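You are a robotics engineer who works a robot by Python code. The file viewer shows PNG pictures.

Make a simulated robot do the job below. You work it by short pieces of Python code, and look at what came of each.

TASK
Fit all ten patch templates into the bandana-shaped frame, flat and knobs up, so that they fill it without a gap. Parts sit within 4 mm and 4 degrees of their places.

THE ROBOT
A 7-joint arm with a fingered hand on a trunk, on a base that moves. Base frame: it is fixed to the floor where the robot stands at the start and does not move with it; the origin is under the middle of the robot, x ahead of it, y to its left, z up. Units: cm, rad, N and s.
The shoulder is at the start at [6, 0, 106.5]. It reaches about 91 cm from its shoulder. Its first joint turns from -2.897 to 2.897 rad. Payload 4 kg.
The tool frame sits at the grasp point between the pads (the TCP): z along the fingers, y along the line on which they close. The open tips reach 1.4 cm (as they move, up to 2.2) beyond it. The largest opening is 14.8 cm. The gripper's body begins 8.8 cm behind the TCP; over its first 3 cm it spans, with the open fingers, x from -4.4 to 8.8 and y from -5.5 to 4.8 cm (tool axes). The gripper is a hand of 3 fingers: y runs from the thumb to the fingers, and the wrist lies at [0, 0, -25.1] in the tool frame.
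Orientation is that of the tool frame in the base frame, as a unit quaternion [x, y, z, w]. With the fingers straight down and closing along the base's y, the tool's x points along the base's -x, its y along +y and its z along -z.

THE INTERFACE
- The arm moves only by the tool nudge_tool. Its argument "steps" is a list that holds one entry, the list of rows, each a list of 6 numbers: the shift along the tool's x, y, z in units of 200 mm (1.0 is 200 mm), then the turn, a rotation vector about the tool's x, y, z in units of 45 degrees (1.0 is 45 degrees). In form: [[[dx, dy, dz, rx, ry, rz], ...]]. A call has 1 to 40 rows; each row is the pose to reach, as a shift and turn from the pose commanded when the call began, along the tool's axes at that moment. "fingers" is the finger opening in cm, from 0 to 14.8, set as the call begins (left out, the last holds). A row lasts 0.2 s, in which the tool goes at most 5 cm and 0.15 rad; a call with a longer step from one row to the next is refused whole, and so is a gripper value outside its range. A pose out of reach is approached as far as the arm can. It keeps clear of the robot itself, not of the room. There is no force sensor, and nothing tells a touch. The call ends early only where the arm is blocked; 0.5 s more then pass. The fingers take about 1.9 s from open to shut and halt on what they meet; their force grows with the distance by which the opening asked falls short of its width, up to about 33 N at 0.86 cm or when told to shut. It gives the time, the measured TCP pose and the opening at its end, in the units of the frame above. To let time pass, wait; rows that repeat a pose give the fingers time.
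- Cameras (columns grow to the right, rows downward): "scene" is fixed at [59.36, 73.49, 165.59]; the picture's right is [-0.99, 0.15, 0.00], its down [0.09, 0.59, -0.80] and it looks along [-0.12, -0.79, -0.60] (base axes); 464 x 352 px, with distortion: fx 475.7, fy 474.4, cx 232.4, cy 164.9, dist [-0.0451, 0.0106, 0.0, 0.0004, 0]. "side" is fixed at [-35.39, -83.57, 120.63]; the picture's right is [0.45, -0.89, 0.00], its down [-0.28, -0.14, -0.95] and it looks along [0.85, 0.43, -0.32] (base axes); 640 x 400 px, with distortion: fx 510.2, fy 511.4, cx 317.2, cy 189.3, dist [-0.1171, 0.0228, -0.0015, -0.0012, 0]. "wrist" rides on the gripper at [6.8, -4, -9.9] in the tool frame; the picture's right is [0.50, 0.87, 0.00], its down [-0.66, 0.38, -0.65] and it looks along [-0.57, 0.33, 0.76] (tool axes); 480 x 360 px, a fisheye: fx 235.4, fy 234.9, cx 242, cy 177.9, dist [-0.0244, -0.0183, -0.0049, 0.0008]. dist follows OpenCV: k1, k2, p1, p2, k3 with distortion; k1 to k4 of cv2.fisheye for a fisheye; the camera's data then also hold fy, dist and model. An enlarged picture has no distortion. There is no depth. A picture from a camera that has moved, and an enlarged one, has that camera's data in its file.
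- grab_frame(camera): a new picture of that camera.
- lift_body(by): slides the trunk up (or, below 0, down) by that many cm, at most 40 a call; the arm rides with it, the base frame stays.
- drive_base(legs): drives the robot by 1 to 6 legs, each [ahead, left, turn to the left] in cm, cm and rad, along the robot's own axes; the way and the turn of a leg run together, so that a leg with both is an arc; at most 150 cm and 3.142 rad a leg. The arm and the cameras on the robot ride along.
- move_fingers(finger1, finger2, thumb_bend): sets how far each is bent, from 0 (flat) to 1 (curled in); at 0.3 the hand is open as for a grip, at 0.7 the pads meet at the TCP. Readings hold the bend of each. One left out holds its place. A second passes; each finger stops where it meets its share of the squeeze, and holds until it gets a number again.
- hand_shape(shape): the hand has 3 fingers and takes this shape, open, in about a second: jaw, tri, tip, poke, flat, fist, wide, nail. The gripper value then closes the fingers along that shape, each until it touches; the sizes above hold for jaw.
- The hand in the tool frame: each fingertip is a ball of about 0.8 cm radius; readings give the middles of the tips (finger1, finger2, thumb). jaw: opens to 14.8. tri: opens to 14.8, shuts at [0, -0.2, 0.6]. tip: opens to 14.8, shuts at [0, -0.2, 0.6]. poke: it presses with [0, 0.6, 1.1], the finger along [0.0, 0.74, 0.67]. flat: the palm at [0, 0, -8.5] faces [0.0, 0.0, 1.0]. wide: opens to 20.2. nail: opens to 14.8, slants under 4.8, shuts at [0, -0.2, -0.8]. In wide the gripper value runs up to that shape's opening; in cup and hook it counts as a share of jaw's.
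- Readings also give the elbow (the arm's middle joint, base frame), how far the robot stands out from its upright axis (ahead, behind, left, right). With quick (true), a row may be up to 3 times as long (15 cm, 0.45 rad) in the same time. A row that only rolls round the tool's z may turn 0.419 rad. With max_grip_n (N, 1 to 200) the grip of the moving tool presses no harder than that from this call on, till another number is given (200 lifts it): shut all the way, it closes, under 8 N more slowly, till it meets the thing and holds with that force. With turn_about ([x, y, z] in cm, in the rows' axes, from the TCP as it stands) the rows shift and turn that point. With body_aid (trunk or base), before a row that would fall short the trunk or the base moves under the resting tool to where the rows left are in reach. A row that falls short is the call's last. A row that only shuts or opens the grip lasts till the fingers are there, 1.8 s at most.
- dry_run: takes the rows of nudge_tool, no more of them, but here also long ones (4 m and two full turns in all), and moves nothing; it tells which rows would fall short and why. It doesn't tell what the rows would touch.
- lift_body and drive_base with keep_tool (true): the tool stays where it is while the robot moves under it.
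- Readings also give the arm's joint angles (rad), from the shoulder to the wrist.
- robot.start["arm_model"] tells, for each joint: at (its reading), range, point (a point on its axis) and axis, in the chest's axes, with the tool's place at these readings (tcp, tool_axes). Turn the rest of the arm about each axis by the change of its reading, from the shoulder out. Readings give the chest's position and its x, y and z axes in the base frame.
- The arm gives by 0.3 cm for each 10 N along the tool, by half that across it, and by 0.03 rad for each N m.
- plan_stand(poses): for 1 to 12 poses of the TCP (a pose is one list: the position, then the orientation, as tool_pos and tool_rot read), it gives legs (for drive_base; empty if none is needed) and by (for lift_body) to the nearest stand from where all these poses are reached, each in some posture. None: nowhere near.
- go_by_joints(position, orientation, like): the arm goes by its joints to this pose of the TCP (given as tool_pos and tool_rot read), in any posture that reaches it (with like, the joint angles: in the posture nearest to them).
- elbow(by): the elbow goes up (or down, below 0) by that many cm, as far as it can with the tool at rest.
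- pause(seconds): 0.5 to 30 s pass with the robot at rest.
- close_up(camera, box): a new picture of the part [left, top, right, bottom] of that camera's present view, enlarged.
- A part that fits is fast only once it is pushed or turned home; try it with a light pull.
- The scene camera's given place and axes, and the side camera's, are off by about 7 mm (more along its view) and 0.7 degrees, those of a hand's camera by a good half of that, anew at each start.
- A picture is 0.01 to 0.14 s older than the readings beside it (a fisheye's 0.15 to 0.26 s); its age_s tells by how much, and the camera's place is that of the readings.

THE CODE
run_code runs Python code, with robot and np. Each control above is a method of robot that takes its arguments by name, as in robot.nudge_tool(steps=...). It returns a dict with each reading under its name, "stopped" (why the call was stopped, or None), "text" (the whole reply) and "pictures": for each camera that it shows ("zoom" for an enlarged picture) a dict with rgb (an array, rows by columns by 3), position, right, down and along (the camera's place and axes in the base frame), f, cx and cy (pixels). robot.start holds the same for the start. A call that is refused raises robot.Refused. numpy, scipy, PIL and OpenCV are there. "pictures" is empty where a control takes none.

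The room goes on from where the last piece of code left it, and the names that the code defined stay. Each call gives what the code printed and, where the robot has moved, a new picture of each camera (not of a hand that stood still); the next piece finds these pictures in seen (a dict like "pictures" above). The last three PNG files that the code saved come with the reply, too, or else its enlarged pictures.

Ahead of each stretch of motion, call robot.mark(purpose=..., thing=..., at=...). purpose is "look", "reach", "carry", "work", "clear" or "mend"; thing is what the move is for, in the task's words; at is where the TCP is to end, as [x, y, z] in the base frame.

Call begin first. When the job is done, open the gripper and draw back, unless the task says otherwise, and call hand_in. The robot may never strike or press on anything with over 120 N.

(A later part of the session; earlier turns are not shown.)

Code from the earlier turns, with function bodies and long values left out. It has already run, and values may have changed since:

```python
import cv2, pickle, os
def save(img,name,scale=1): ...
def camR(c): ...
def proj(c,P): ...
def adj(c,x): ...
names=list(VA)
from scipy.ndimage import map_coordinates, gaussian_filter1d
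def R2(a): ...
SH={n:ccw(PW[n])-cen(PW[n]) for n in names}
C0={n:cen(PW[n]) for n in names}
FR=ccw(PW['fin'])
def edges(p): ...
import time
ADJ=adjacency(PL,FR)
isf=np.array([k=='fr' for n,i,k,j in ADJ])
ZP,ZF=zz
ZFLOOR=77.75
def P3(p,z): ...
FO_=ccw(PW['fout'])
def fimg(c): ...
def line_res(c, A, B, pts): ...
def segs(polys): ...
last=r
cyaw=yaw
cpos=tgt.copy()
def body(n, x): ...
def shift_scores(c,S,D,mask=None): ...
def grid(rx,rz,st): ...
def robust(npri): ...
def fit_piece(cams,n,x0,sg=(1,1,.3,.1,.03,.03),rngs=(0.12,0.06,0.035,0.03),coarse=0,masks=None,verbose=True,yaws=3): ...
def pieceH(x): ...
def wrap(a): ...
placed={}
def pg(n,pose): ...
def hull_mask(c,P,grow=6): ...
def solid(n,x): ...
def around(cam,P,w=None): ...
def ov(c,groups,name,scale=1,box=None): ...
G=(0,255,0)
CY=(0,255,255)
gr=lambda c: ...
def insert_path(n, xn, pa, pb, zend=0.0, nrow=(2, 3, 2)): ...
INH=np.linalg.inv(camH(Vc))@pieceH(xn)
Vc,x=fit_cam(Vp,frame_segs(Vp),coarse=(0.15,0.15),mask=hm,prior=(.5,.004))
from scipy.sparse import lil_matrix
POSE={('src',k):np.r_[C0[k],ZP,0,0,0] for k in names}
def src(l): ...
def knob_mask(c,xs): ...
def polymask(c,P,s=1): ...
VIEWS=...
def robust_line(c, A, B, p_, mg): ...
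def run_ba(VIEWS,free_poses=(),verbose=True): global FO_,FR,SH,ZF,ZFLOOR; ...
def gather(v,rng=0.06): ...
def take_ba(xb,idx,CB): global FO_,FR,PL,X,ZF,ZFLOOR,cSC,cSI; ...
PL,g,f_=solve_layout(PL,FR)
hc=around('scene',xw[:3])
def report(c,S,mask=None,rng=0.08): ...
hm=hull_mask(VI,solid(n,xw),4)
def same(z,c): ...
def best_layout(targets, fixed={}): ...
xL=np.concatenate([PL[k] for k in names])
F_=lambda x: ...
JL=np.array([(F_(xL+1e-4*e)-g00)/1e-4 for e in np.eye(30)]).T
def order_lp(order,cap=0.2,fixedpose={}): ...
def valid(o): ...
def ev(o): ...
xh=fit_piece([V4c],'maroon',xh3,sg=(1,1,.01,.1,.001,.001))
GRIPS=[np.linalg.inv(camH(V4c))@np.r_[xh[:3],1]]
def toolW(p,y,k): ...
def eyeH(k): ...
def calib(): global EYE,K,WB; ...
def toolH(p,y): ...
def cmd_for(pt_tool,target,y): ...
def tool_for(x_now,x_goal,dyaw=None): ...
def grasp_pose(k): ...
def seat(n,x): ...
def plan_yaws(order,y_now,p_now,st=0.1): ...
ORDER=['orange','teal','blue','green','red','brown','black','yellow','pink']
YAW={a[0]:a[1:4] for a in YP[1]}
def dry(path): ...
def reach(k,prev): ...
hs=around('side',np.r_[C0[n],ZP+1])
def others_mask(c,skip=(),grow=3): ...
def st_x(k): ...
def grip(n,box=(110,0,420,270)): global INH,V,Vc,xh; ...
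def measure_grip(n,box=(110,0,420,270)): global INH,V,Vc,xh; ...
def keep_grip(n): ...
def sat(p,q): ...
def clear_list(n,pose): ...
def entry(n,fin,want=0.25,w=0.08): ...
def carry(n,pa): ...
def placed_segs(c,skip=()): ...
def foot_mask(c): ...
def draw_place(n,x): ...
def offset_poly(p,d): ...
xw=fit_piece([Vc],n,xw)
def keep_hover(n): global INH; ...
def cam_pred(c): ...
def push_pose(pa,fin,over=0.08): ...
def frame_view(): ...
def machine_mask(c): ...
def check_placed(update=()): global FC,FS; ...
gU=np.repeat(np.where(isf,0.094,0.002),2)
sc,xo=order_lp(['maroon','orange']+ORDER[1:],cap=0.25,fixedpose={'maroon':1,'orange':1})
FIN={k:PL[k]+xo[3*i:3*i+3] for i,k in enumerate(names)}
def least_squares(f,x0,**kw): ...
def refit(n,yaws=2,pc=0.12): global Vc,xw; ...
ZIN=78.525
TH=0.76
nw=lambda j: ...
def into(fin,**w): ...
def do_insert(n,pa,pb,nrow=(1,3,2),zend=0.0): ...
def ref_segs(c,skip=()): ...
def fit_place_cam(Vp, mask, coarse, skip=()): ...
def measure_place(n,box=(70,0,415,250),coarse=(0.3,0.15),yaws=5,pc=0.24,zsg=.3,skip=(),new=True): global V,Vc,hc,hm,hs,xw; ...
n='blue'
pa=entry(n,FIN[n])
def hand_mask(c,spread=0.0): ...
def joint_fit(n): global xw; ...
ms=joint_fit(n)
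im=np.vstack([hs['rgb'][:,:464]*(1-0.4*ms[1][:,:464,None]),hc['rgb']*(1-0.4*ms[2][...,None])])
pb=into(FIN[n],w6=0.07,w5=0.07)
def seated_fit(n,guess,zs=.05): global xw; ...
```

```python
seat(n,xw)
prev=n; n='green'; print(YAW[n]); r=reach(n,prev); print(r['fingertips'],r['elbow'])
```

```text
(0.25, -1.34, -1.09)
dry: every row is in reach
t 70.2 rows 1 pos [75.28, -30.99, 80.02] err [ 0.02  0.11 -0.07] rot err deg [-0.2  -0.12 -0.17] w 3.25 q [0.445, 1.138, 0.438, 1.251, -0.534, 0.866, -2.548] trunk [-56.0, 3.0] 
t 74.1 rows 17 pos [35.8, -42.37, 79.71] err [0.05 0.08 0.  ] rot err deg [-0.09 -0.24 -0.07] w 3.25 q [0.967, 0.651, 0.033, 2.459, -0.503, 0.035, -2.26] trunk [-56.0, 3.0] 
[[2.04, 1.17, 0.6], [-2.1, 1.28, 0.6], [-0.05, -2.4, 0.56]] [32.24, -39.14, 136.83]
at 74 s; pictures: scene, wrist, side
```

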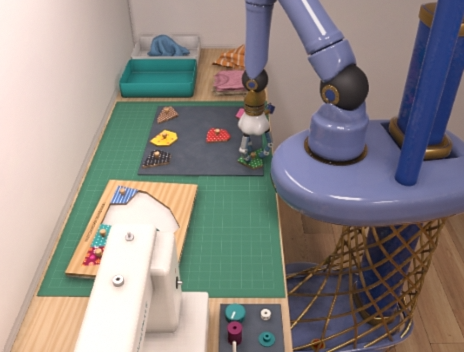

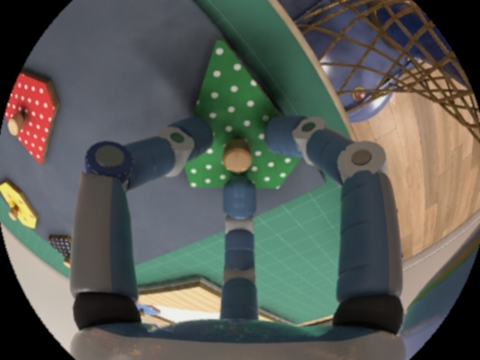

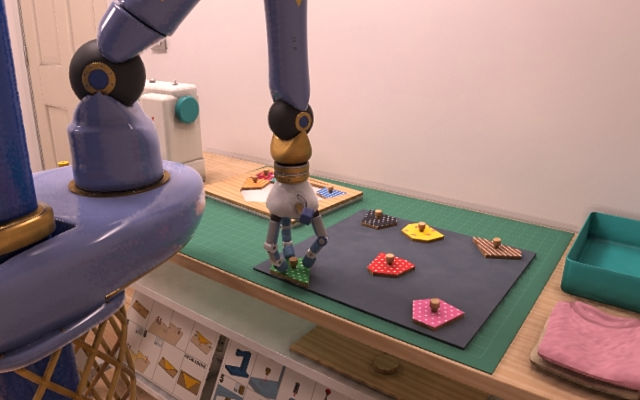

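```python
grip(n,box=(20,20,330,320))
assert np.linalg.norm(xh[:2]-C0[n])<0.4 and 0.9<last['width']<1.7
save(ov(Vc,[(segs([body(k,st_x(k)) for k in names if k!=n]),G),(segs([body(n,xh)]),CY)],None,0.4),'c.png')
GRIPS.append(INH[:,3].copy()); POSE['grip',n]=xh.copy(); VG=Vc
pa=entry(n,FIN[n]); pg(n,FIN[n]); pg(n,pa)
carry(n,pa); measure_place(n); _=joint_fit(n)
```

```text
t 75.4 rows 1 pos [35.79, -42.37, 79.66] err [ 0.04  0.08 -0.05] rot err deg [-0.09 -0.24 -0.07] w 1.19 q [0.965, 0.653, 0.031, 2.459, -0.503, 0.033, -2.258] trunk [-56.0, 3.0] 
[[1.18, 0.67, 0.62], [-1.13, 0.6, 0.6], [-0.02, -1.35, 0.57]]
cam corr [-0.131  0.074 -0.081] [-0.08 -0.14  0.03] n 453 med mm 0.029 inl 0.9
green xyz [ 35.764 -42.866  78.151] yaw -0.23 tilt [ 0.02 -0.07] e0:17:0.03 e1:69:0.01 e3:65:0.01 e5:38:-0.00
moved by [-0.14 -0.01] grip in tool [ 0.09 -0.01  1.84  1.  ]
entry offset mm [0.9 2.9] turn 0.13 clearance mm 2.5
  gaps mm green {'w4': [0.25, -0.03], 'w5': [-0.0, 0.04], 'blue': [1.72, 1.63]}
  gaps mm green {'w4': [2.6, 2.5], 'w5': [2.98, 3.08], 'blue': [2.5, 2.55]}
clearance (np.float64(2.27), 'blue')
dry: every row is in reach
t 79.2 rows 17 pos [69.54, -27.29, 81.38] err [ 0.03  0.07 -0.08] rot err deg [-0.12 -0.2   0.1 ] w 1.26 q [0.054, 0.915, -0.131, 1.595, 0.169, 0.642, -0.752] trunk [-56.0, 3.0] 
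t 79.7 pos [69.54, -27.3, 81.4] err [ 0.03  0.06 -0.06] w 1.26 [[1.21, 0.54, 0.53], [-1.13, 0.6, 0.6], [0.01, -1.26, 0.48]]
cam corr [ 0.087 -0.032 -0.067] [-0.16  0.08  0.01] n 966 med mm 0.042 inl 0.95
green xyz [ 69.702 -27.896  79.842] yaw -78.61 tilt [ 0.56 -0.32] e1:67:-0.00 e3:66:-0.01 e5:38:-0.00
  slip in grip [ 0.02 -0.07 -0.01] -1.68
  gaps mm green {'w4': [3.1, 0.66], 'w5': [0.71, 0.13], 'blue': [1.64, -0.14]}
green xyz [ 69.608 -27.815  80.013] yaw -77.86 tilt [ 1.59 -0.32] e0:19:0.06 e1:57:-0.12 e3:66:-0.03 e5:38:0.01 e1:77:0.08 e3:95:0.01 e4:26:-0.08 e5:58:-0.04 e0:39:0.08 e1:102:-0.04 e3:66:0.01 e5:32:-0.18
  gaps mm green {'w4': [2.13, 0.72], 'w5': [1.12, 0.84], 'blue': [2.43, 1.47]}
at 80 s; pictures: scene, wrist, side, c.png, a.png, b.png
```

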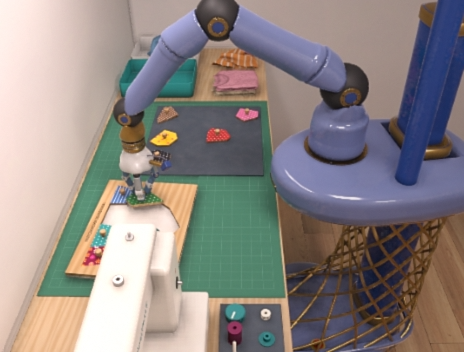

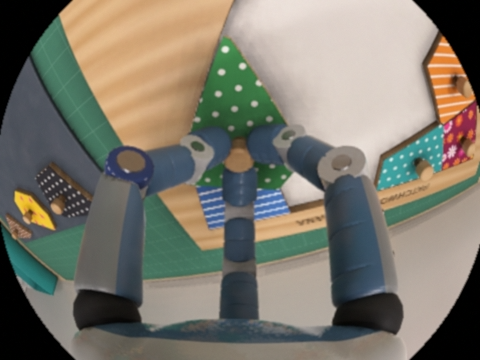

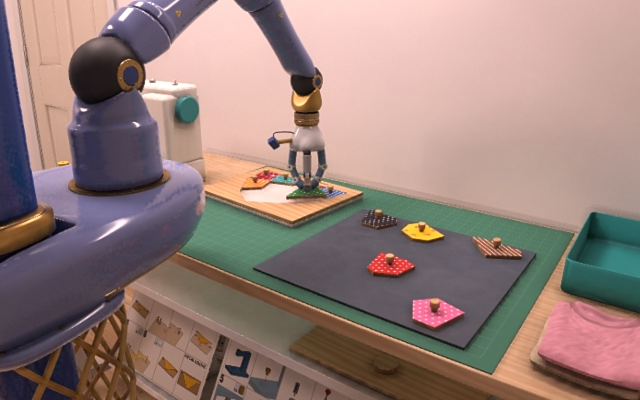

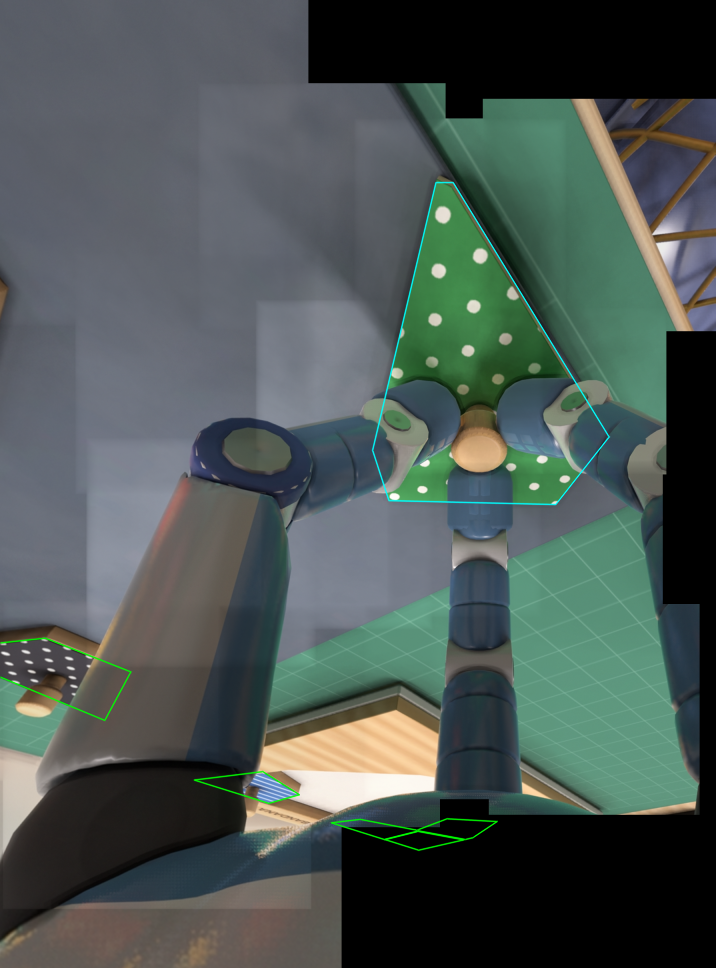

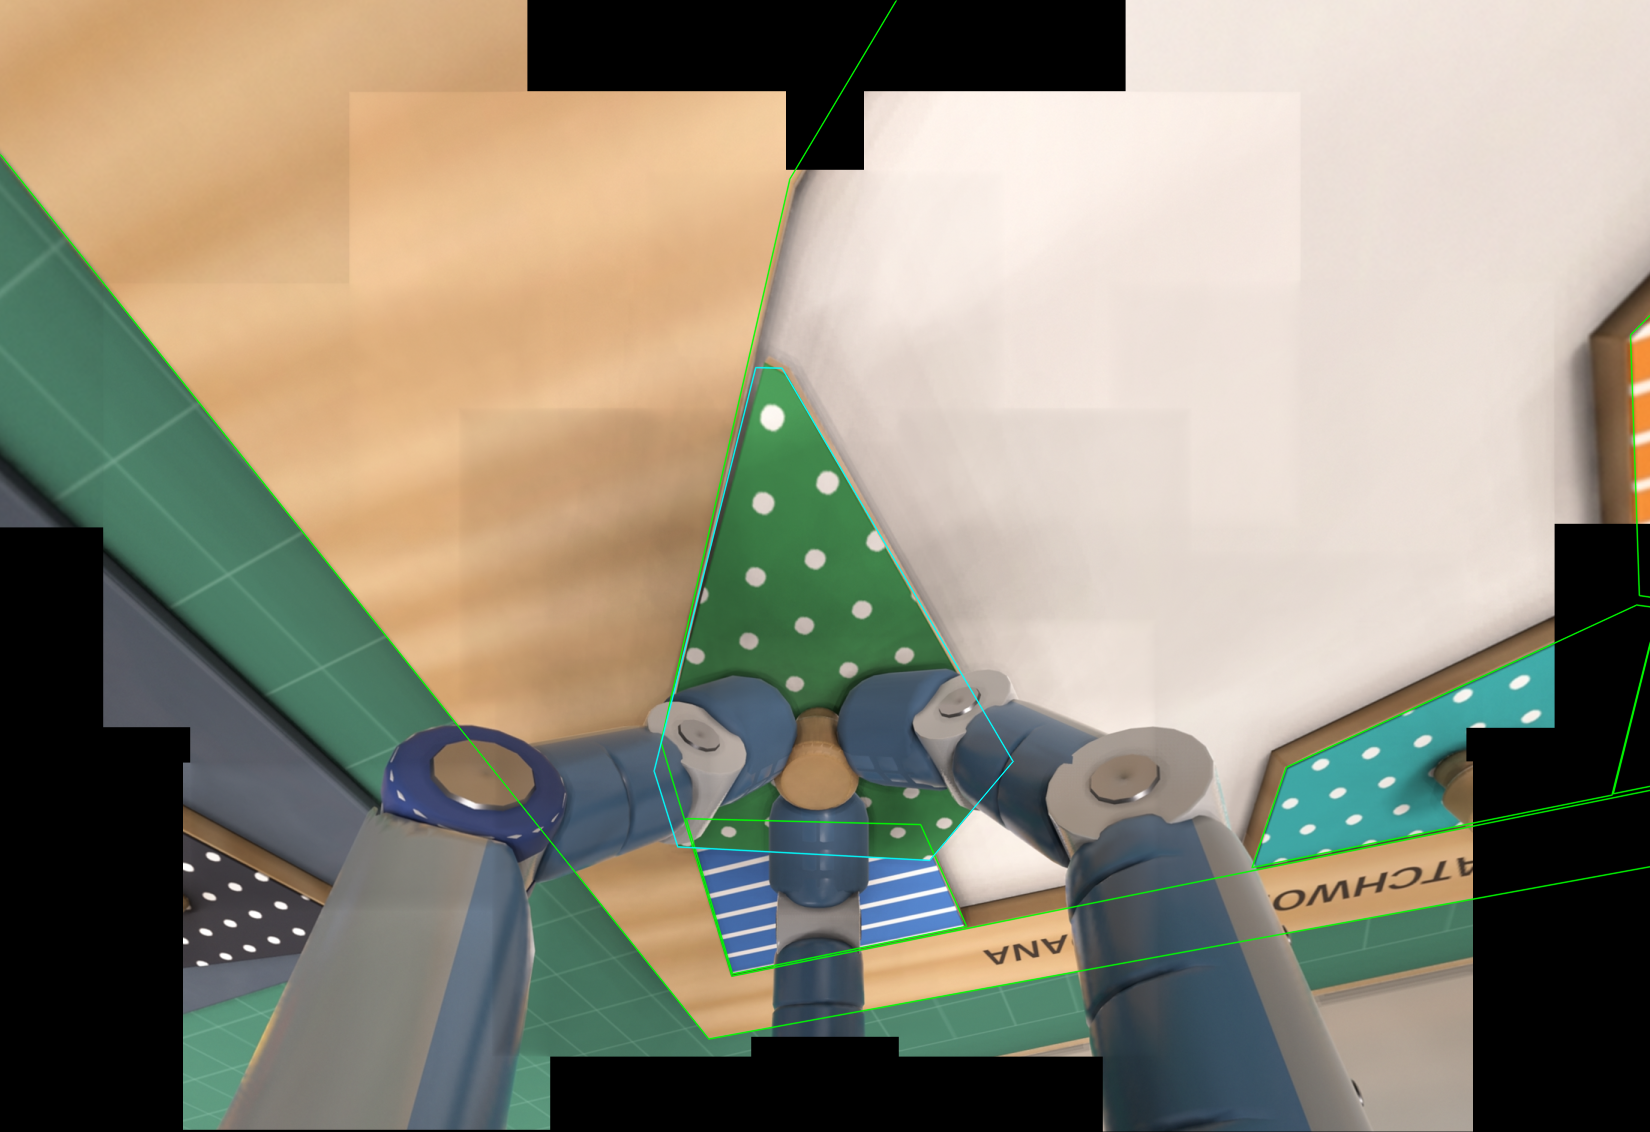

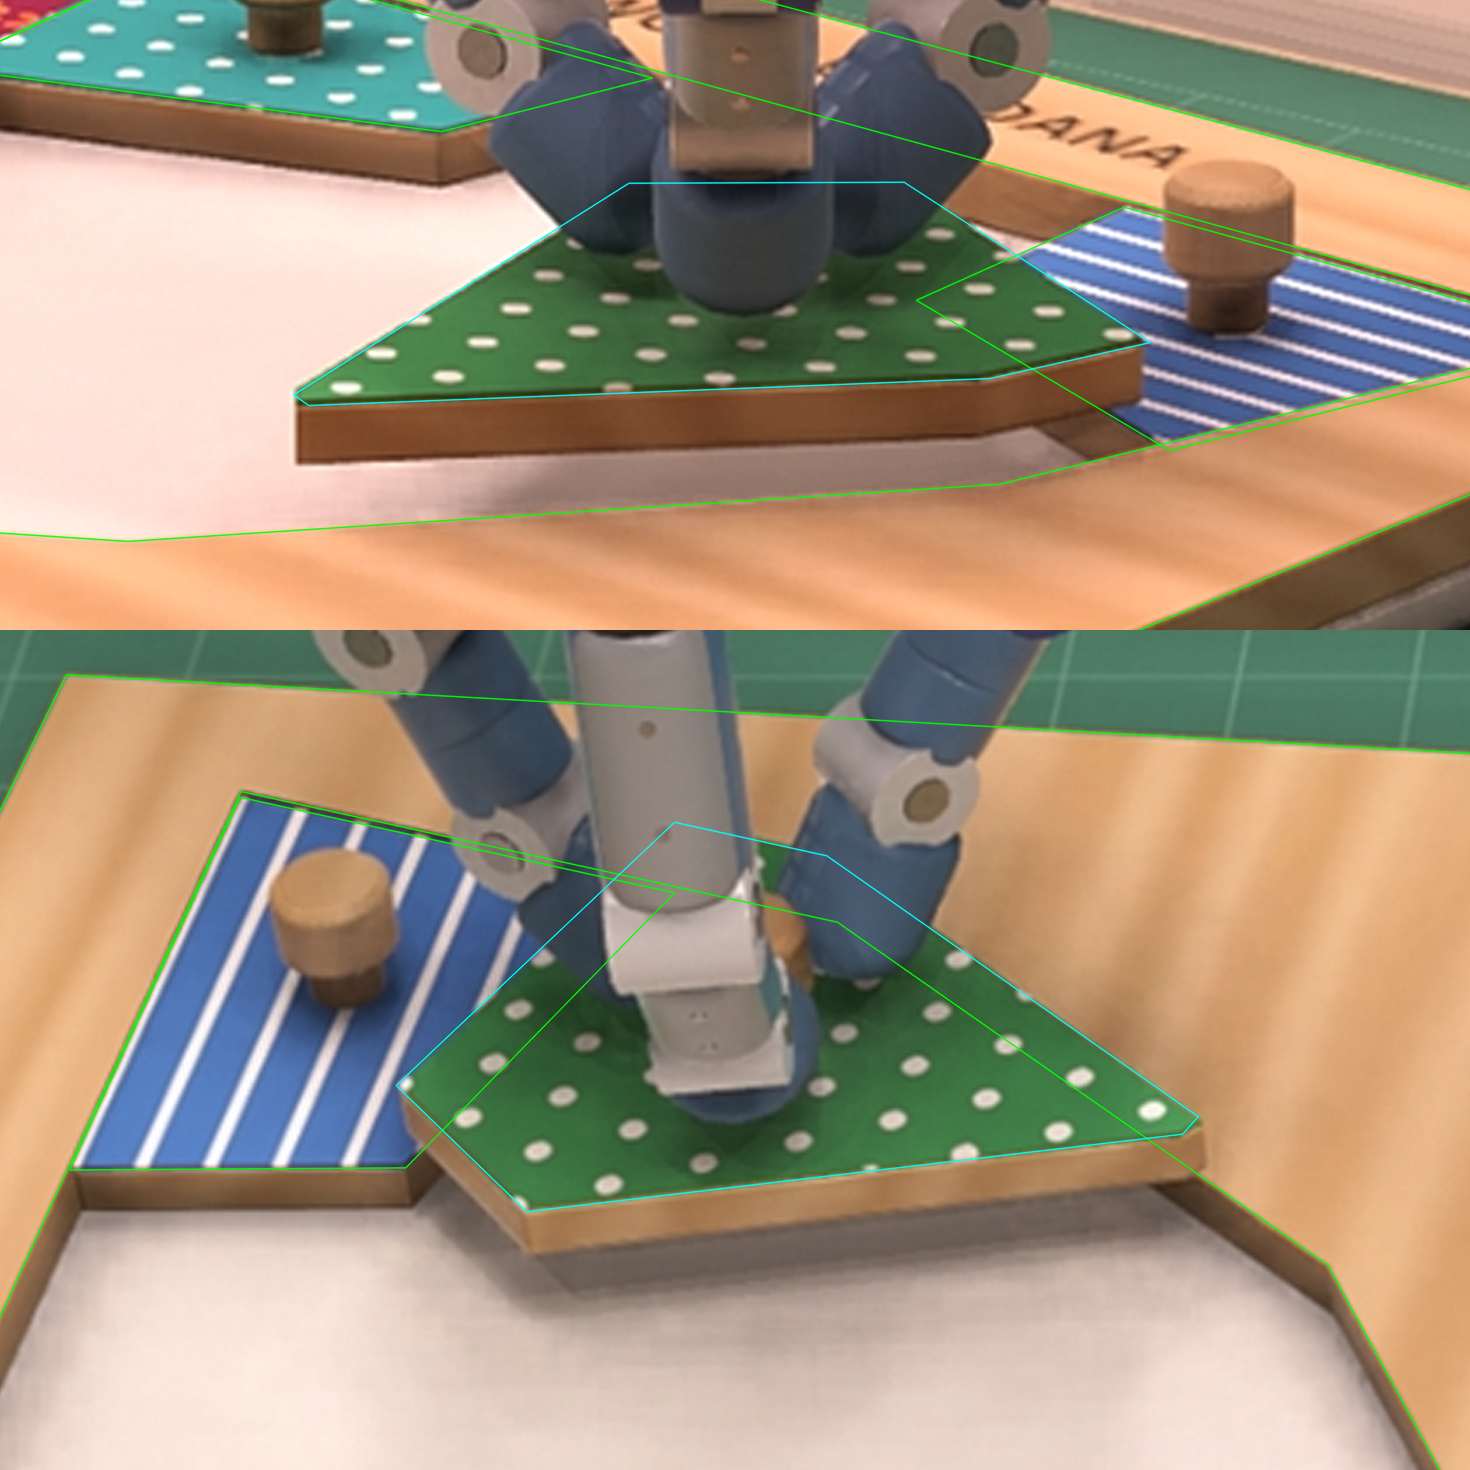

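```python
def fabric(c,P,mask=None):
    ctr=P.mean(0); rs=np.random.RandomState(0); w=rs.dirichlet(np.ones(len(P))*0.4,1500); Q=ctr+(w@P-ctr)*0.88
    Q=Q[(np.linalg.norm((Q-ctr)[:,:2],axis=1)>1.3)&(((Q-c['position'])@camR(c)[2])>3)]
    if len(Q)<20: return None
    H,W=c['rgb'].shape[:2]; u=proj(c,Q).round().astype(int); u=u[(u[:,0]>=0)&(u[:,0]<W)&(u[:,1]>=0)&(u[:,1]<H)]
    k=np.ones(len(u),bool)
    if 'mask' in c: k&=~c['mask'][u[:,1],u[:,0]]
    if 'valid' in c: k&=c['valid'][u[:,1],u[:,0]]
    if mask is not None: k&=~mask[u[:,1],u[:,0]]
    if k.sum()<20: return None
    px=c['rgb'][u[k,1],u[k,0]].astype(float); ch=px/np.maximum(px.sum(1),1)[:,None]; f=np.c_[ch,0.12*np.log(px.sum(1)+1)]
    d=np.linalg.norm(f[:,None]-f[None],axis=2); j=(d<0.04).sum(1).argmax()
    return np.median(px[d[j]<0.05],0)
def find_edges(c,A,B,rng,step=0.08,margin=0.12,mask=None,thr=3.0,col=None):
    L=np.linalg.norm(B-A); NONE=(np.zeros((0,2)),np.zeros(0))
    if L<0.3: return NONE
    t=(B-A)/L; ss=np.arange(margin,L-margin+1e-6,step); P=A+ss[:,None]*t
    R=camR(c); dep=(P-c['position'])@R[2]; P=P[dep>3]
    if len(P)<2: return NONE
    uv=proj(c,P); tt=proj(c,P+0.01*t)-uv; tt/=np.linalg.norm(tt,axis=1)[:,None]; nn=np.c_[-tt[:,1],tt[:,0]]
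    w=np.cross(t,P-c['position']); w/=np.linalg.norm(w,axis=1)[:,None]
    mag=np.abs(((proj(c,P+0.01*w)-uv)*nn).sum(1))/0.01
    H,W=c['rgb'].shape[:2]; rp=np.maximum(rng*mag,1.6)
    good=(uv[:,0]>8)&(uv[:,0]<W-9)&(uv[:,1]>8)&(uv[:,1]<H-9)
    iy,ix=uv[:,1].round().astype(int).clip(0,H-1),uv[:,0].round().astype(int).clip(0,W-1)
    if 'valid' in c:
        if 'valid2' not in c: c['valid2']=cv2.erode(c['valid'].astype(np.uint8),np.ones((17,17),np.uint8))>0
        good&=c['valid2'][iy,ix]
    if 'mask' in c: good&=~c['mask'][iy,ix]
    if mask is not None: good&=~mask[iy,ix]
    if good.sum()<2: return NONE
    uv,tt,nn,mag,rp=uv[good],tt[good],nn[good],mag[good],rp[good]
    m_=np.ceil(rp.max())+6; ds=np.arange(-m_,m_+.01,0.25); im=fimg(c); prof=0
    for o in (-1.5,0,1.5):
        Q=(uv[:,None]+ds[None,:,None]*nn[:,None]+o*tt[:,None]).astype(np.float32)
        prof=prof+cv2.remap(im,Q[...,0],Q[...,1],cv2.INTER_CUBIC,borderMode=cv2.BORDER_REPLICATE)/3
    g=np.linalg.norm(gaussian_filter1d(prof,3.5,axis=1,order=1),axis=2)*4
    pk=np.zeros_like(g); pk[:,1:-1]=g[:,1:-1]*((g[:,1:-1]>=g[:,2:])&(g[:,1:-1]>g[:,:-2])); pk*=np.abs(ds)[None]<=rp[:,None]
    if col is not None:
        # seen from above, the inside of a counter-clockwise outline lies towards -nn
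        sm=np.maximum(prof.sum(2),1); like=(np.linalg.norm(prof/sm[...,None]-col/col.sum(),axis=2)<0.075)&(sm>0.55*col.sum())&(sm<1.6*col.sum())
        k_=14 if c['f']<2000 else 10
        pk*=np.roll(like,k_,1)&np.roll(like,k_+4,1)
    j=pk.argmax(1); i=np.arange(len(j)); k=pk[i,j]>thr; i,j=i[k],j[k]
    d=0.5*(g[i,j-1]-g[i,j+1])/(g[i,j-1]-2*g[i,j]+g[i,j+1]-1e-9)
    return uv[i]+(ds[j]+0.25*d)[:,None]*nn[i],mag[i]
def fit_piece(cams,n,x0,sg=(1,1,.3,.1,.03,.03),rngs=(0.16,0.1,0.06,0.04,0.03),coarse=0,masks=None,verbose=True,yaws=3):
    sg=np.array(sg,float); x0=np.array(x0,float); x=x0.copy(); masks=masks or [None]*len(cams)
    if coarse:
        D=grid(coarse,0,0.04); best=(-1,)
        for dy in np.radians(np.arange(-yaws,yaws+.1,1.0)):
            xx=x0+[0,0,0,dy,0,0]; sc=sum(shift_scores(c,segs([body(n,xx)]),D,mk) for c,mk in zip(cams,masks))
            if sc.max()>best[0]: best=(sc.max(),xx+np.r_[D[sc.argmax()],0,0,0])
        x=best[1]
    cols=[fabric(c,body(n,x),mk) for c,mk in zip(cams,masks)]
    for rng in rngs:
        E=[(c,i,*find_edges(c,A,B,rng,mask=mk,col=cl)) for c,mk,cl in zip(cams,masks,cols) if cl is not None for i,(A,B) in enumerate(segs([body(n,x)]))]; E=[e for e in E if len(e[2])>3]
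        if not E: print(n,'not seen'); return x
        sc_=max(0.012,rng/4)
        def f(x):
            S=segs([body(n,x)]); return np.concatenate([(x-x0)/sg*3]+[line_res(c,*S[i],pts)/mg/(sc_ if c['f']<2000 else max(sc_,0.02)) for c,i,pts,mg in E])
        s_=least_squares(f,x,loss=robust(6),x_scale=sg); x=s_.x
    if verbose:
        S=segs([body(n,x)])
        print(n,'xyz',x[:3].round(3),'yaw',np.degrees(x[3]).round(2),'tilt',np.degrees(x[4:]).round(2),' | '.join(' '.join('e%d:%d:%.2f'%(i,len(pts),10*np.median(line_res(c,*S[i],pts)/mg)) for c,i,pts,mg in E if c is c2) for c2 in cams))
    return x
def joint_fit(n):
    global xw
    ms=[None,hand_mask(hs)|others_mask(hs,[n]),hand_mask(hc)|machine_mask(hc)|others_mask(hc,[n])]
    xw=fit_piece([Vc,hs,hc],n,xw,sg=(.3,.3,.3,.1,.05,.05),rngs=(.25,.18,.12,.07,.05,.04),masks=ms); pg(n,xw[[0,1,3]]); draw_place(n,xw); return ms
_=fit_piece([Vc],n,xw,rngs=(.2,.12,.06,.04))
_=joint_fit(n)
```

```text
green xyz [ 69.692 -27.871  79.98 ] yaw -78.61 tilt [ 2.16 -0.15] e0:18:0.01 e1:61:0.00 e3:58:-0.01 e5:23:-0.01
green xyz [ 69.615 -27.82   80.01 ] yaw -77.9 tilt [ 1.62 -0.26] e0:18:0.07 e1:52:-0.13 e3:16:-0.24 e5:35:-0.00 | e1:69:0.00 e3:79:0.03 e4:20:-0.17 e5:43:-0.04 | e0:35:0.03 e1:86:-0.03 e3:54:0.05 e5:29:-0.21
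  gaps mm green {'w4': [2.2, 0.73], 'w5': [1.1, 0.8], 'blue': [2.37, 1.35]}
at 80 s; pictures: a.png, b.png
```

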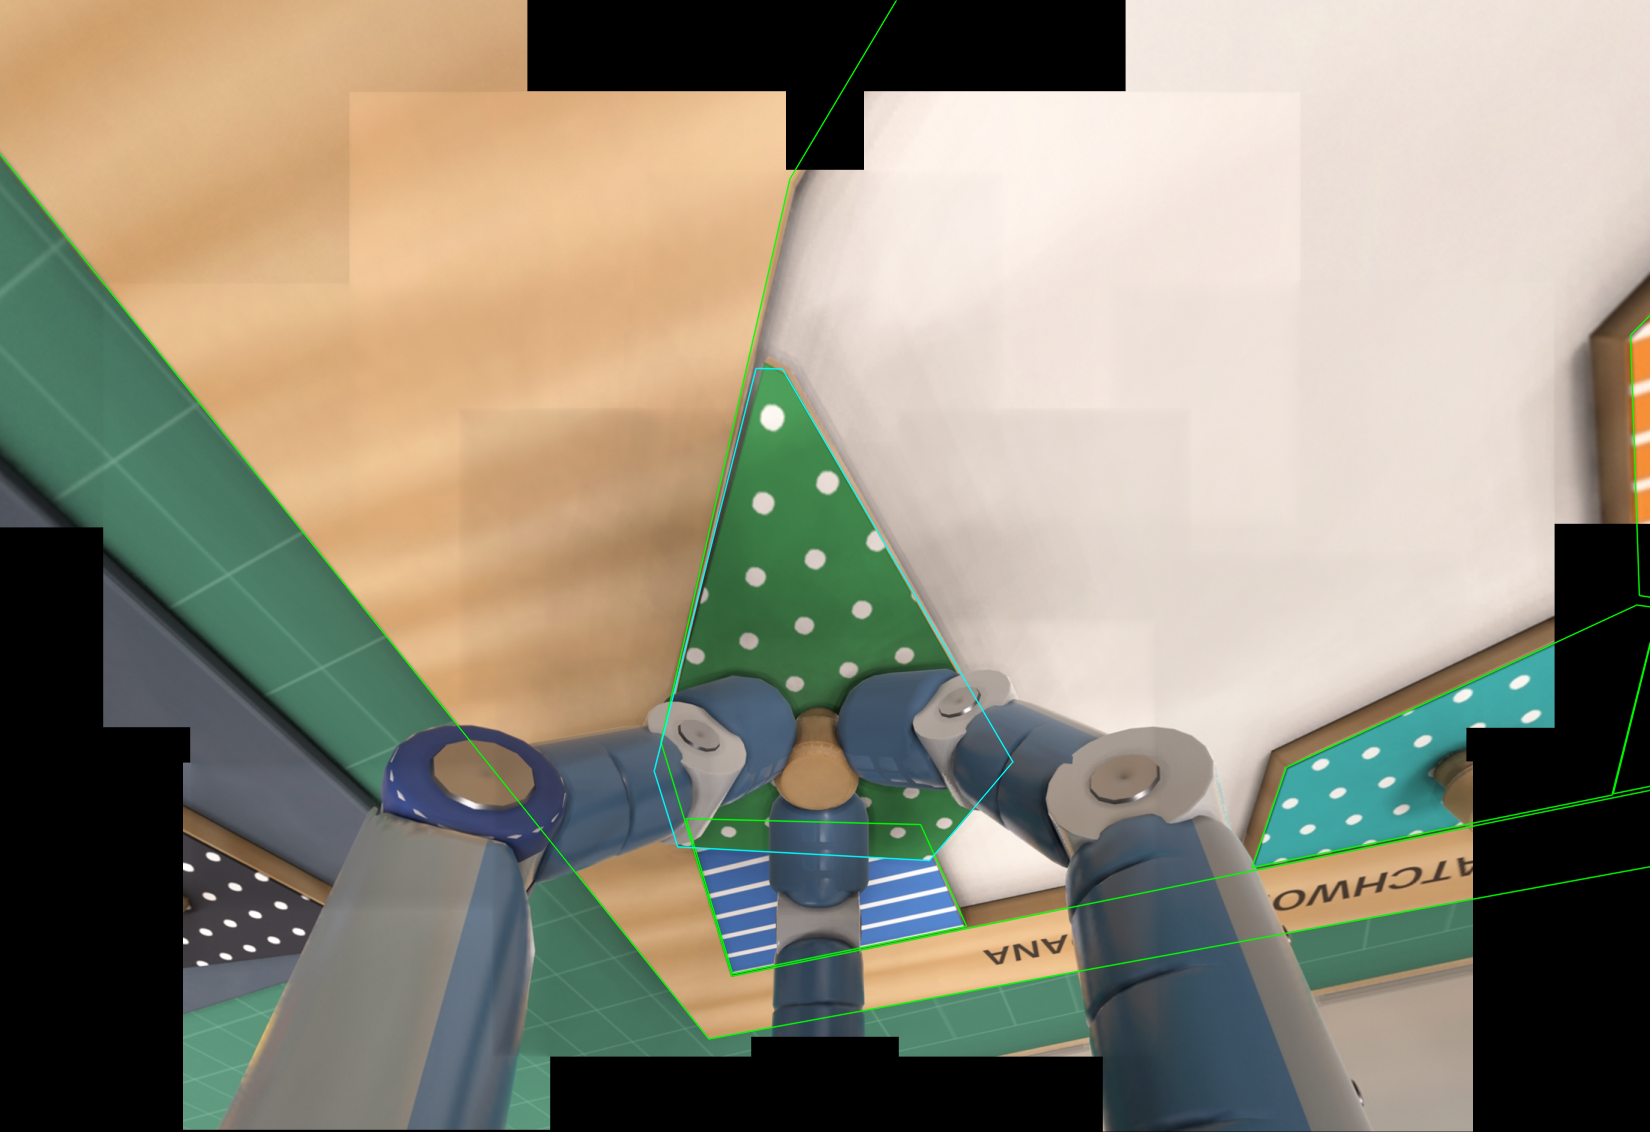

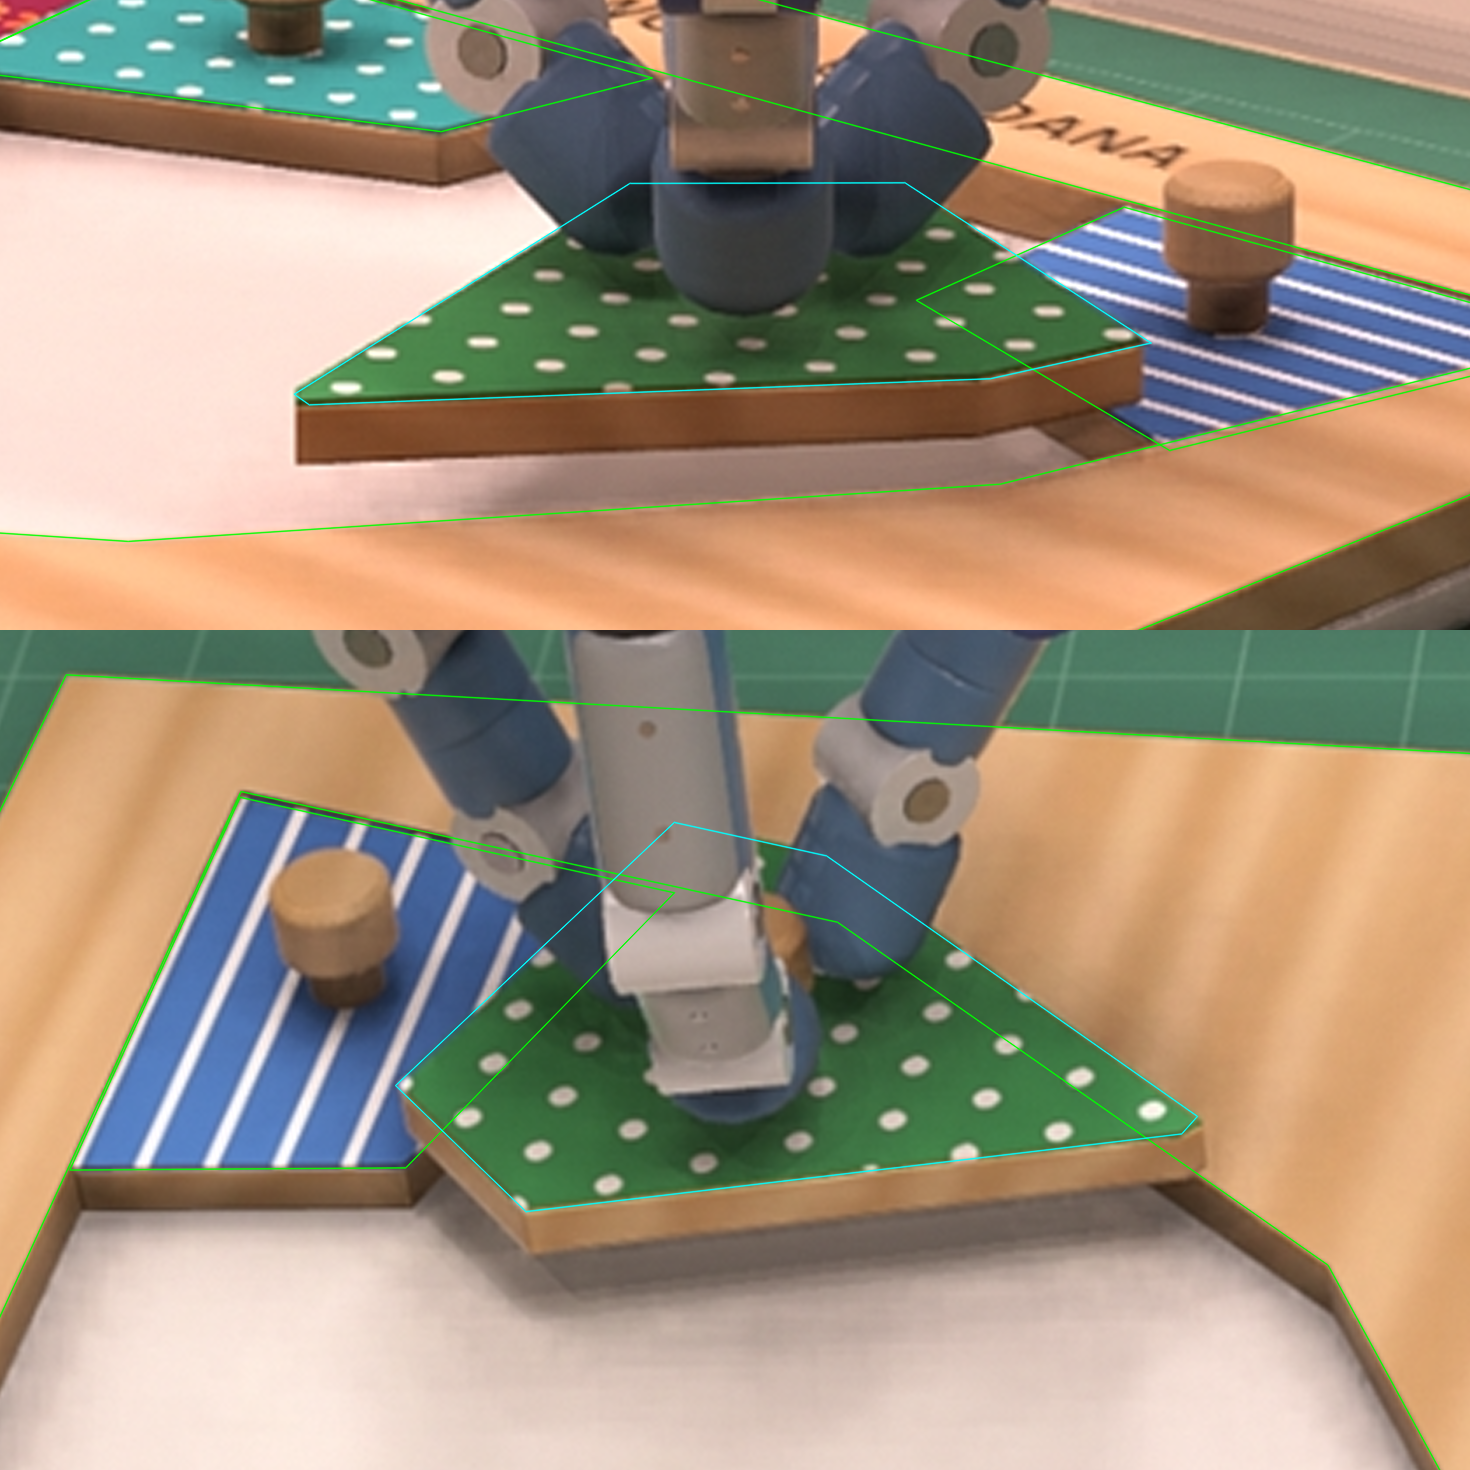

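```python
def gather(v,rng=0.09):
    c=v['c']; out=[]
    def narrow(A,B,h,sgn):
        t=(B-A)[:2]/np.linalg.norm((B-A)[:2]); d=c['position']-(A+B)/2; o=sgn*(d[:2]@np.array([t[1],-t[0]]))
        if o<-0.03*np.linalg.norm(d): return False
        return h*max(o,0)/np.hypot(o,d[2])*c['f']/np.linalg.norm(d)<(5 if c['f']>2000 or np.linalg.norm(d)>25 else 0)
    for lst,mask in ((v['obj'],v['mask']),(v.get('obj2',[]),v.get('mask2'))):
      for o,pk in lst:
        if o=='frame':
            for kind,P,z in (('FR',FR,ZF),('FO',FO_,ZF),('FT',FR,ZFLOOR)):
                for i,(a,b) in enumerate(edges(P)):
                    t=(b-a)/np.linalg.norm(b-a)
                    if kind=='FT' and (v.get('nofoot') or (c['position'][:2]-a)@np.array([-t[1],t[0]])<1.0): continue
                    if narrow(np.r_[a,z],np.r_[b,z],0.88,1 if kind=='FO' else -1): continue
                    p_,mg=find_edges(c,np.r_[a,z],np.r_[b,z],0.04,step=0.15,margin=0.4,mask=mask)
                    if len(p_)>4: out.append((kind,None,i,p_,mg))
        else:
            P=body(o,POSE[pk]); col=fabric(c,P,mask)
            if col is None: continue
            for i,(A,B) in enumerate(segs([P])):
                if narrow(A,B,TH,1): continue
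                p_,mg=find_edges(c,A,B,rng,step=0.08,margin=0.08,mask=mask,col=col)
                if len(p_)>2: out.append((o,pk,i,p_,mg))
    return out
def run_ba(VIEWS,free_poses,verbose=True,tile=0.006):
    OB=[]
    for vi,v in enumerate(VIEWS):
        for o,pk,i,p_,mg in gather(v):
            rl=robust_line(v['c'],np.zeros(3),np.ones(3),p_,mg)
            if rl: OB.append((vi,o,pk,i,*rl))
    idx={}; x0=[]; sg=[]
    def reg(k,val,s):
        val=np.ravel(val); idx[k]=slice(len(x0),len(x0)+len(val)); x0.extend(val); sg.extend(np.broadcast_to(s,val.shape))
    for vi,v in enumerate(VIEWS):
        ck=v.get('fixed',vi)
        if ('c',ck) not in idx: reg(('c',ck),np.zeros(6),[.03]*3+[.0005]*3 if 'fixed' in v else [.1]*3+[.002]*3)
    for k in names: reg(('s',k),SH[k],0.08); reg(('l',k),PL[k],[.1,.1,.01])
    reg('FR',FR,.05); reg('FO',FO_,.05); reg('z',[ZF,ZFLOOR],.05); reg('b',[0,0,0],.5); reg('g',[.094,.002],.03)
    for k,s in free_poses.items(): reg(('p',k),POSE[k],s)
    x0=np.array(x0); sg=np.array(sg); n0=len(x0)
    camk=[('c',v.get('fixed',vi)) for vi,v in enumerate(VIEWS)]
    def cam(x,vi): return adj(VIEWS[vi]['c'],x[idx[camk[vi]]])
    def f(x):
        C=[cam(x,vi) for vi in range(len(VIEWS))]; Rs=[np.array([c['right'],c['down'],c['along']]) for c in C]; r=[(x-x0)/sg]; B={}; bs=x[idx['b']]
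        for vi,o,pk,i,pts,mg,s in OB:
            if (o,pk) not in B:
                if pk is None: B[o,pk]=P3(x[idx['FO' if o=='FO' else 'FR']].reshape(-1,2),x[idx['z']][int(o=='FT')])
                else:
                    M=pieceH(x[idx['p',pk]] if ('p',pk) in idx else POSE[pk]); B[o,pk]=P3(x[idx['s',o]].reshape(-1,2),0)@M[:3,:3].T+M[:3,3]
            P=B[o,pk]; c=C[vi]; a=P[i]-c['position']; b=P[(i+1)%len(P)]-c['position']
            nn=Rs[vi]@np.array([a[1]*b[2]-a[2]*b[1],a[2]*b[0]-a[0]*b[2],a[0]*b[1]-a[1]*b[0]]); nn=nn/np.hypot(nn[0],nn[1])
            bias=0 if pk is None or 'fixed' not in VIEWS[vi] else bs[int(VIEWS[vi]['fixed']=='SI')]
            r.append(((pts[:,0]-c['cx'])*nn[0]+(pts[:,1]-c['cy'])*nn[1]+c['f']*nn[2]-bias)/mg/np.hypot(s,0.004))
        Q={k:x[idx['s',k]].reshape(-1,2)@R2(x[idx['l',k]][2]).T+x[idx['l',k]][:2] for k in names}; Q['fr']=x[idx['FR']].reshape(-1,2); g=x[idx['g']]
        for n_,i,k,j in ADJ:
            a,b=Q[n_][i],Q[n_][(i+1)%len(Q[n_])]; c,d=Q[k][j],Q[k][(j+1)%len(Q[k])]; u=(d-c)/np.hypot(*(d-c)); nn=np.array([u[1],-u[0]])*(-1 if k=='fr' else 1)
            r.append((np.array([(a-c)@nn,(b-c)@nn])-g[int(k!='fr')])/tile)
        return np.concatenate(r)
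    NR=n0+2*len(OB)+2*len(ADJ); Sp=lil_matrix((NR,n0),dtype=int)
    for i in range(n0): Sp[i,i]=1
    for j,(vi,o,pk,i,*_) in enumerate(OB):
        for k in [camk[vi]]+(['FO' if o=='FO' else 'FR','z'] if pk is None else [('s',o),'b']+([('p',pk)] if ('p',pk) in idx else [])): Sp[n0+2*j:n0+2*j+2,idx[k]]=1
    for j,(n_,i,k,_) in enumerate(ADJ):
        for kk in [('s',n_),('l',n_),'g']+(['FR'] if k=='fr' else [('s',k),('l',k)]): Sp[n0+2*len(OB)+2*j:n0+2*len(OB)+2*j+2,idx[kk]]=1
    from scipy.optimize._numdiff import approx_derivative, group_columns
    gc=group_columns(Sp); F=lambda u:f(x0+u*sg); u=np.zeros(n0); hard=np.r_[np.ones(n0),np.zeros(2*len(OB)),np.ones(2*len(ADJ))]>0
    for it in range(12):
        r=F(u); J=approx_derivative(F,u,method='2-point',abs_step=1e-4,f0=r,sparsity=(Sp,gc)).toarray()
        w=np.where(hard,1,1/np.sqrt(1+(r/(3 if it<3 else 1.5))**2)); u-=np.linalg.lstsq(J*w[:,None],r*w,rcond=None)[0]
    x=x0+u*sg; r=F(u); rr=r[n0:n0+2*len(OB)].reshape(-1,2)
    if verbose:
        print('edges',len(OB),'median',np.median(abs(rr)).round(2),'z',x[idx['z']].round(3),'bias px',x[idx['b']].round(2),'gaps',x[idx['g']].round(3),'tile rms mm',(10*tile*r[n0+2*len(OB):].std()).round(3))
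        for o,e in zip(OB,rr):
            if abs(e).max()>4: print('  out',o[:4],(10*e*np.hypot(o[6],.004)).round(2),'mm')
        print('FR',((x[idx['FR']].reshape(-1,2)-FR)*10).round(2).tolist())
        for k in names: print(k,((x[idx['s',k]].reshape(-1,2)-SH[k])*10).round(2).tolist())
        for k in free_poses: print(k,x[idx['p',k]][:3].round(3),np.degrees(x[idx['p',k]][3:]).round(2))
    return x,idx,[cam(x,vi) for vi in range(len(VIEWS))]
for v in VIEWS:
    if 'obj2' in v: v['mask2']=None
POSE['grip','maroon']=np.r_[41.84,-71.33,78.15,0,0,0]; VIEWS[5]['obj2']=[('maroon',('grip','maroon'))]
POSE['hov','green']=xw.copy()
VIEWS.append(dict(c=VG,obj=[('frame',None)],mask=hull_mask(VG,solid('green',POSE['grip','green']),12),nofoot=True,obj2=[('green',('grip','green'))]))
VIEWS.append(dict(c=Vc,obj=[('frame',None)],mask=hm|foot_mask(Vc),nofoot=True,obj2=[('green',('hov','green'))]))
VIEWS.append(dict(c=hs,obj=[('green',('hov','green'))],mask=hand_mask(hs),fixed='SI')); VIEWS.append(dict(c=hc,obj=[('green',('hov','green'))],mask=hand_mask(hc),fixed='SC'))
FREE={k:[.2,.2,.03,.02,.004,.004] for k in POSE if k[0]=='grip'}; FREE['hov','green']=[.2,.2,.2,.02,.02,.02]
t0=time.time(); xb,idx,CB=run_ba(VIEWS,FREE); print(time.time()-t0)
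```

```text
edges 344 median 0.32 z [78.633 77.745] bias px [0.02 0.08 0.  ] gaps [0.093 0.052] tile rms mm 0.014
  out (1, 'brown', ('src', 'brown'), 4) [0.66 0.62] mm
  out (6, 'FR', None, 1) [0.38 0.32] mm
  out (8, 'brown', ('src', 'brown'), 4) [0.65 0.62] mm
  out (9, 'FR', None, 4) [-0.34 -0.35] mm
  out (13, 'FR', None, 6) [-0.33 -0.02] mm
  out (15, 'green', ('hov', 'green'), 5) [0.33 0.05] mm
  out (17, 'green', ('hov', 'green'), 3) [0.74 0.67] mm
FR [[-0.22, 0.03], [0.24, 0.14], [0.1, 0.16], [-0.02, 0.26], [-0.11, 0.13], [0.18, -0.12], [0.02, -0.15]]
black [[0.73, -0.22], [0.03, 0.04], [0.33, 0.3], [-0.27, 0.04], [-0.2, 0.3]]
yellow [[-0.09, -0.17], [0.06, -0.16], [0.14, -0.14], [0.05, 0.09], [-0.1, 0.12], [-0.2, 0.03]]
brown [[0.44, -1.09], [-0.06, 0.03], [0.04, 0.15], [-0.12, 0.4], [-0.12, 0.3]]
orange [[-0.01, -0.24], [0.03, -0.19], [0.11, 0.05], [-0.16, 0.09], [-0.16, 0.02], [0.0, -0.15]]
red [[0.11, -0.08], [0.07, -0.05], [0.07, -0.04], [-0.14, -0.01], [-0.06, 0.11], [-0.15, -0.23]]
maroon [[0.1, -0.09], [0.02, 0.15], [-0.13, 0.11], [-0.15, -0.22]]
pink [[-0.07, -0.13], [0.2, -0.11], [0.16, 0.01], [-0.09, 0.15], [-0.15, 0.01]]
teal [[0.01, -0.15], [0.1, 0.1], [-0.27, 0.07], [-0.08, -0.1], [-0.07, -0.13]]
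blue [[0.3, -0.04], [0.12, 0.24], [-0.24, 0.07], [-0.54, -0.2]]
green [[-0.11, -0.15], [1.16, 0.27], [1.15, 0.25], [-0.29, -0.23], [-0.28, -0.03], [0.04, 0.21]]
('grip', 'orange') [ 51.035 -72.827  78.212] [ 0.84  0.01 -0.49]
('grip', 'teal') [ 34.825 -56.088  78.133] [-0.03  0.11  0.31]
('grip', 'blue') [ 47.609 -44.548  78.152] [-0.06 -0.16  0.02]
('grip', 'green') [ 35.754 -42.836  78.161] [-0.42  0.06 -0.06]
('grip', 'maroon') [ 41.826 -71.33   78.149] [ 0.07  0.1  -0.23]
('hov', 'green') [ 69.6   -27.742  80.018] [-78.61   1.59  -0.51]
21.901034116744995
at 80 s; pictures: none, as the robot has not moved
```

```python
take_ba(xb,idx,CB)
PL={k:xb[idx['l',k]].copy() for k in names}; GW,GI=xb[idx['g']]
def replan():
    global xL,JL,gU,FIN,xo
    xL=np.concatenate([PL[k] for k in names]); g00=F_(xL); JL=np.array([(F_(xL+1e-4*e)-g00)/1e-4 for e in np.eye(30)]).T
    gU=np.repeat(np.where(isf,GW,GI),2)
    sc,xo=order_lp(['maroon']+ORDER,cap=0.25,fixedpose={k:1 for k in placed})
    FIN={k:PL[k]+xo[3*i:3*i+3] for i,k in enumerate(names)}
    print({k:((10*xo[3*i:3*i+2]).round(1).tolist(),float(round(10*xo[60+i],1))) for i,k in enumerate(names)})
    for k in placed: print('  ',k,'now',(10*(placed[k]-PL[k])[:2]).round(1),np.degrees(wrap(placed[k][2]-PL[k][2])).round(2))
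Vc=VIEWS[-3]['c']; hs=around('side',xw[:3]); hc=around('scene',xw[:3]); xw=POSE['hov','green'].copy(); _=joint_fit(n)
xb_=fit_piece([Vc,hs,hc],'blue',st_x('blue'),sg=(.1,.1,.01,.02,.001,.001),masks=[hull_mask(Vc,solid(n,xw),8),hand_mask(hs)|hull_mask(hs,solid(n,xw),3)|others_mask(hs),hand_mask(hc)|hull_mask(hc,solid(n,xw),3)|others_mask(hc)],rngs=(.06,.04)); pg('blue',xb_[[0,1,3]]); seat('blue',xb_)
replan()
```

```text
green xyz [ 69.603 -27.74   80.016] yaw -78.56 tilt [ 1.6 -0.5] e0:18:-0.03 e1:62:0.00 e3:59:-0.01 e5:35:0.27 | e1:66:0.15 e3:79:0.10 e4:22:0.09 e5:43:0.15 | e0:34:0.04 e1:85:0.05 e3:41:0.70 e5:30:-0.04
  gaps mm green {'w4': [3.14, 0.89], 'w5': [1.88, 1.24], 'blue': [3.67, 2.01]}
blue xyz [ 75.246 -31.467  78.534] yaw 145.84 tilt [ 0.02 -0.02] e1:24:-0.02 e3:49:-0.03 | e0:52:0.12 e1:12:0.08 e2:12:-0.04 | e0:31:-0.20 e1:34:-0.16 e3:21:-0.13
  gaps mm blue {'w6': [-0.13, -0.29], 'w5': [0.17, 0.03]}
{'black': ([-2.1, -0.6], 2.5), 'yellow': ([0.5, -1.9], 1.6), 'brown': ([-1.1, 0.3], 2.5), 'orange': ([-1.1, 0.5], 2.5), 'red': ([-0.7, 0.6], 2.5), 'maroon': ([1.2, 0.9], 2.5), 'pink': ([-2.0, -1.3], 1.8), 'teal': ([1.3, 1.4], 2.5), 'blue': ([0.6, -1.4], 2.5), 'green': ([-1.2, -0.0], 2.5)}
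   maroon now [0.9 0.3] -0.11
   orange now [-1.1  0.1] 0.51
   teal now [1.2 0.5] -0.19
   blue now [ 0.8 -1.3] -0.12
at 80 s; pictures: a.png, b.png
```

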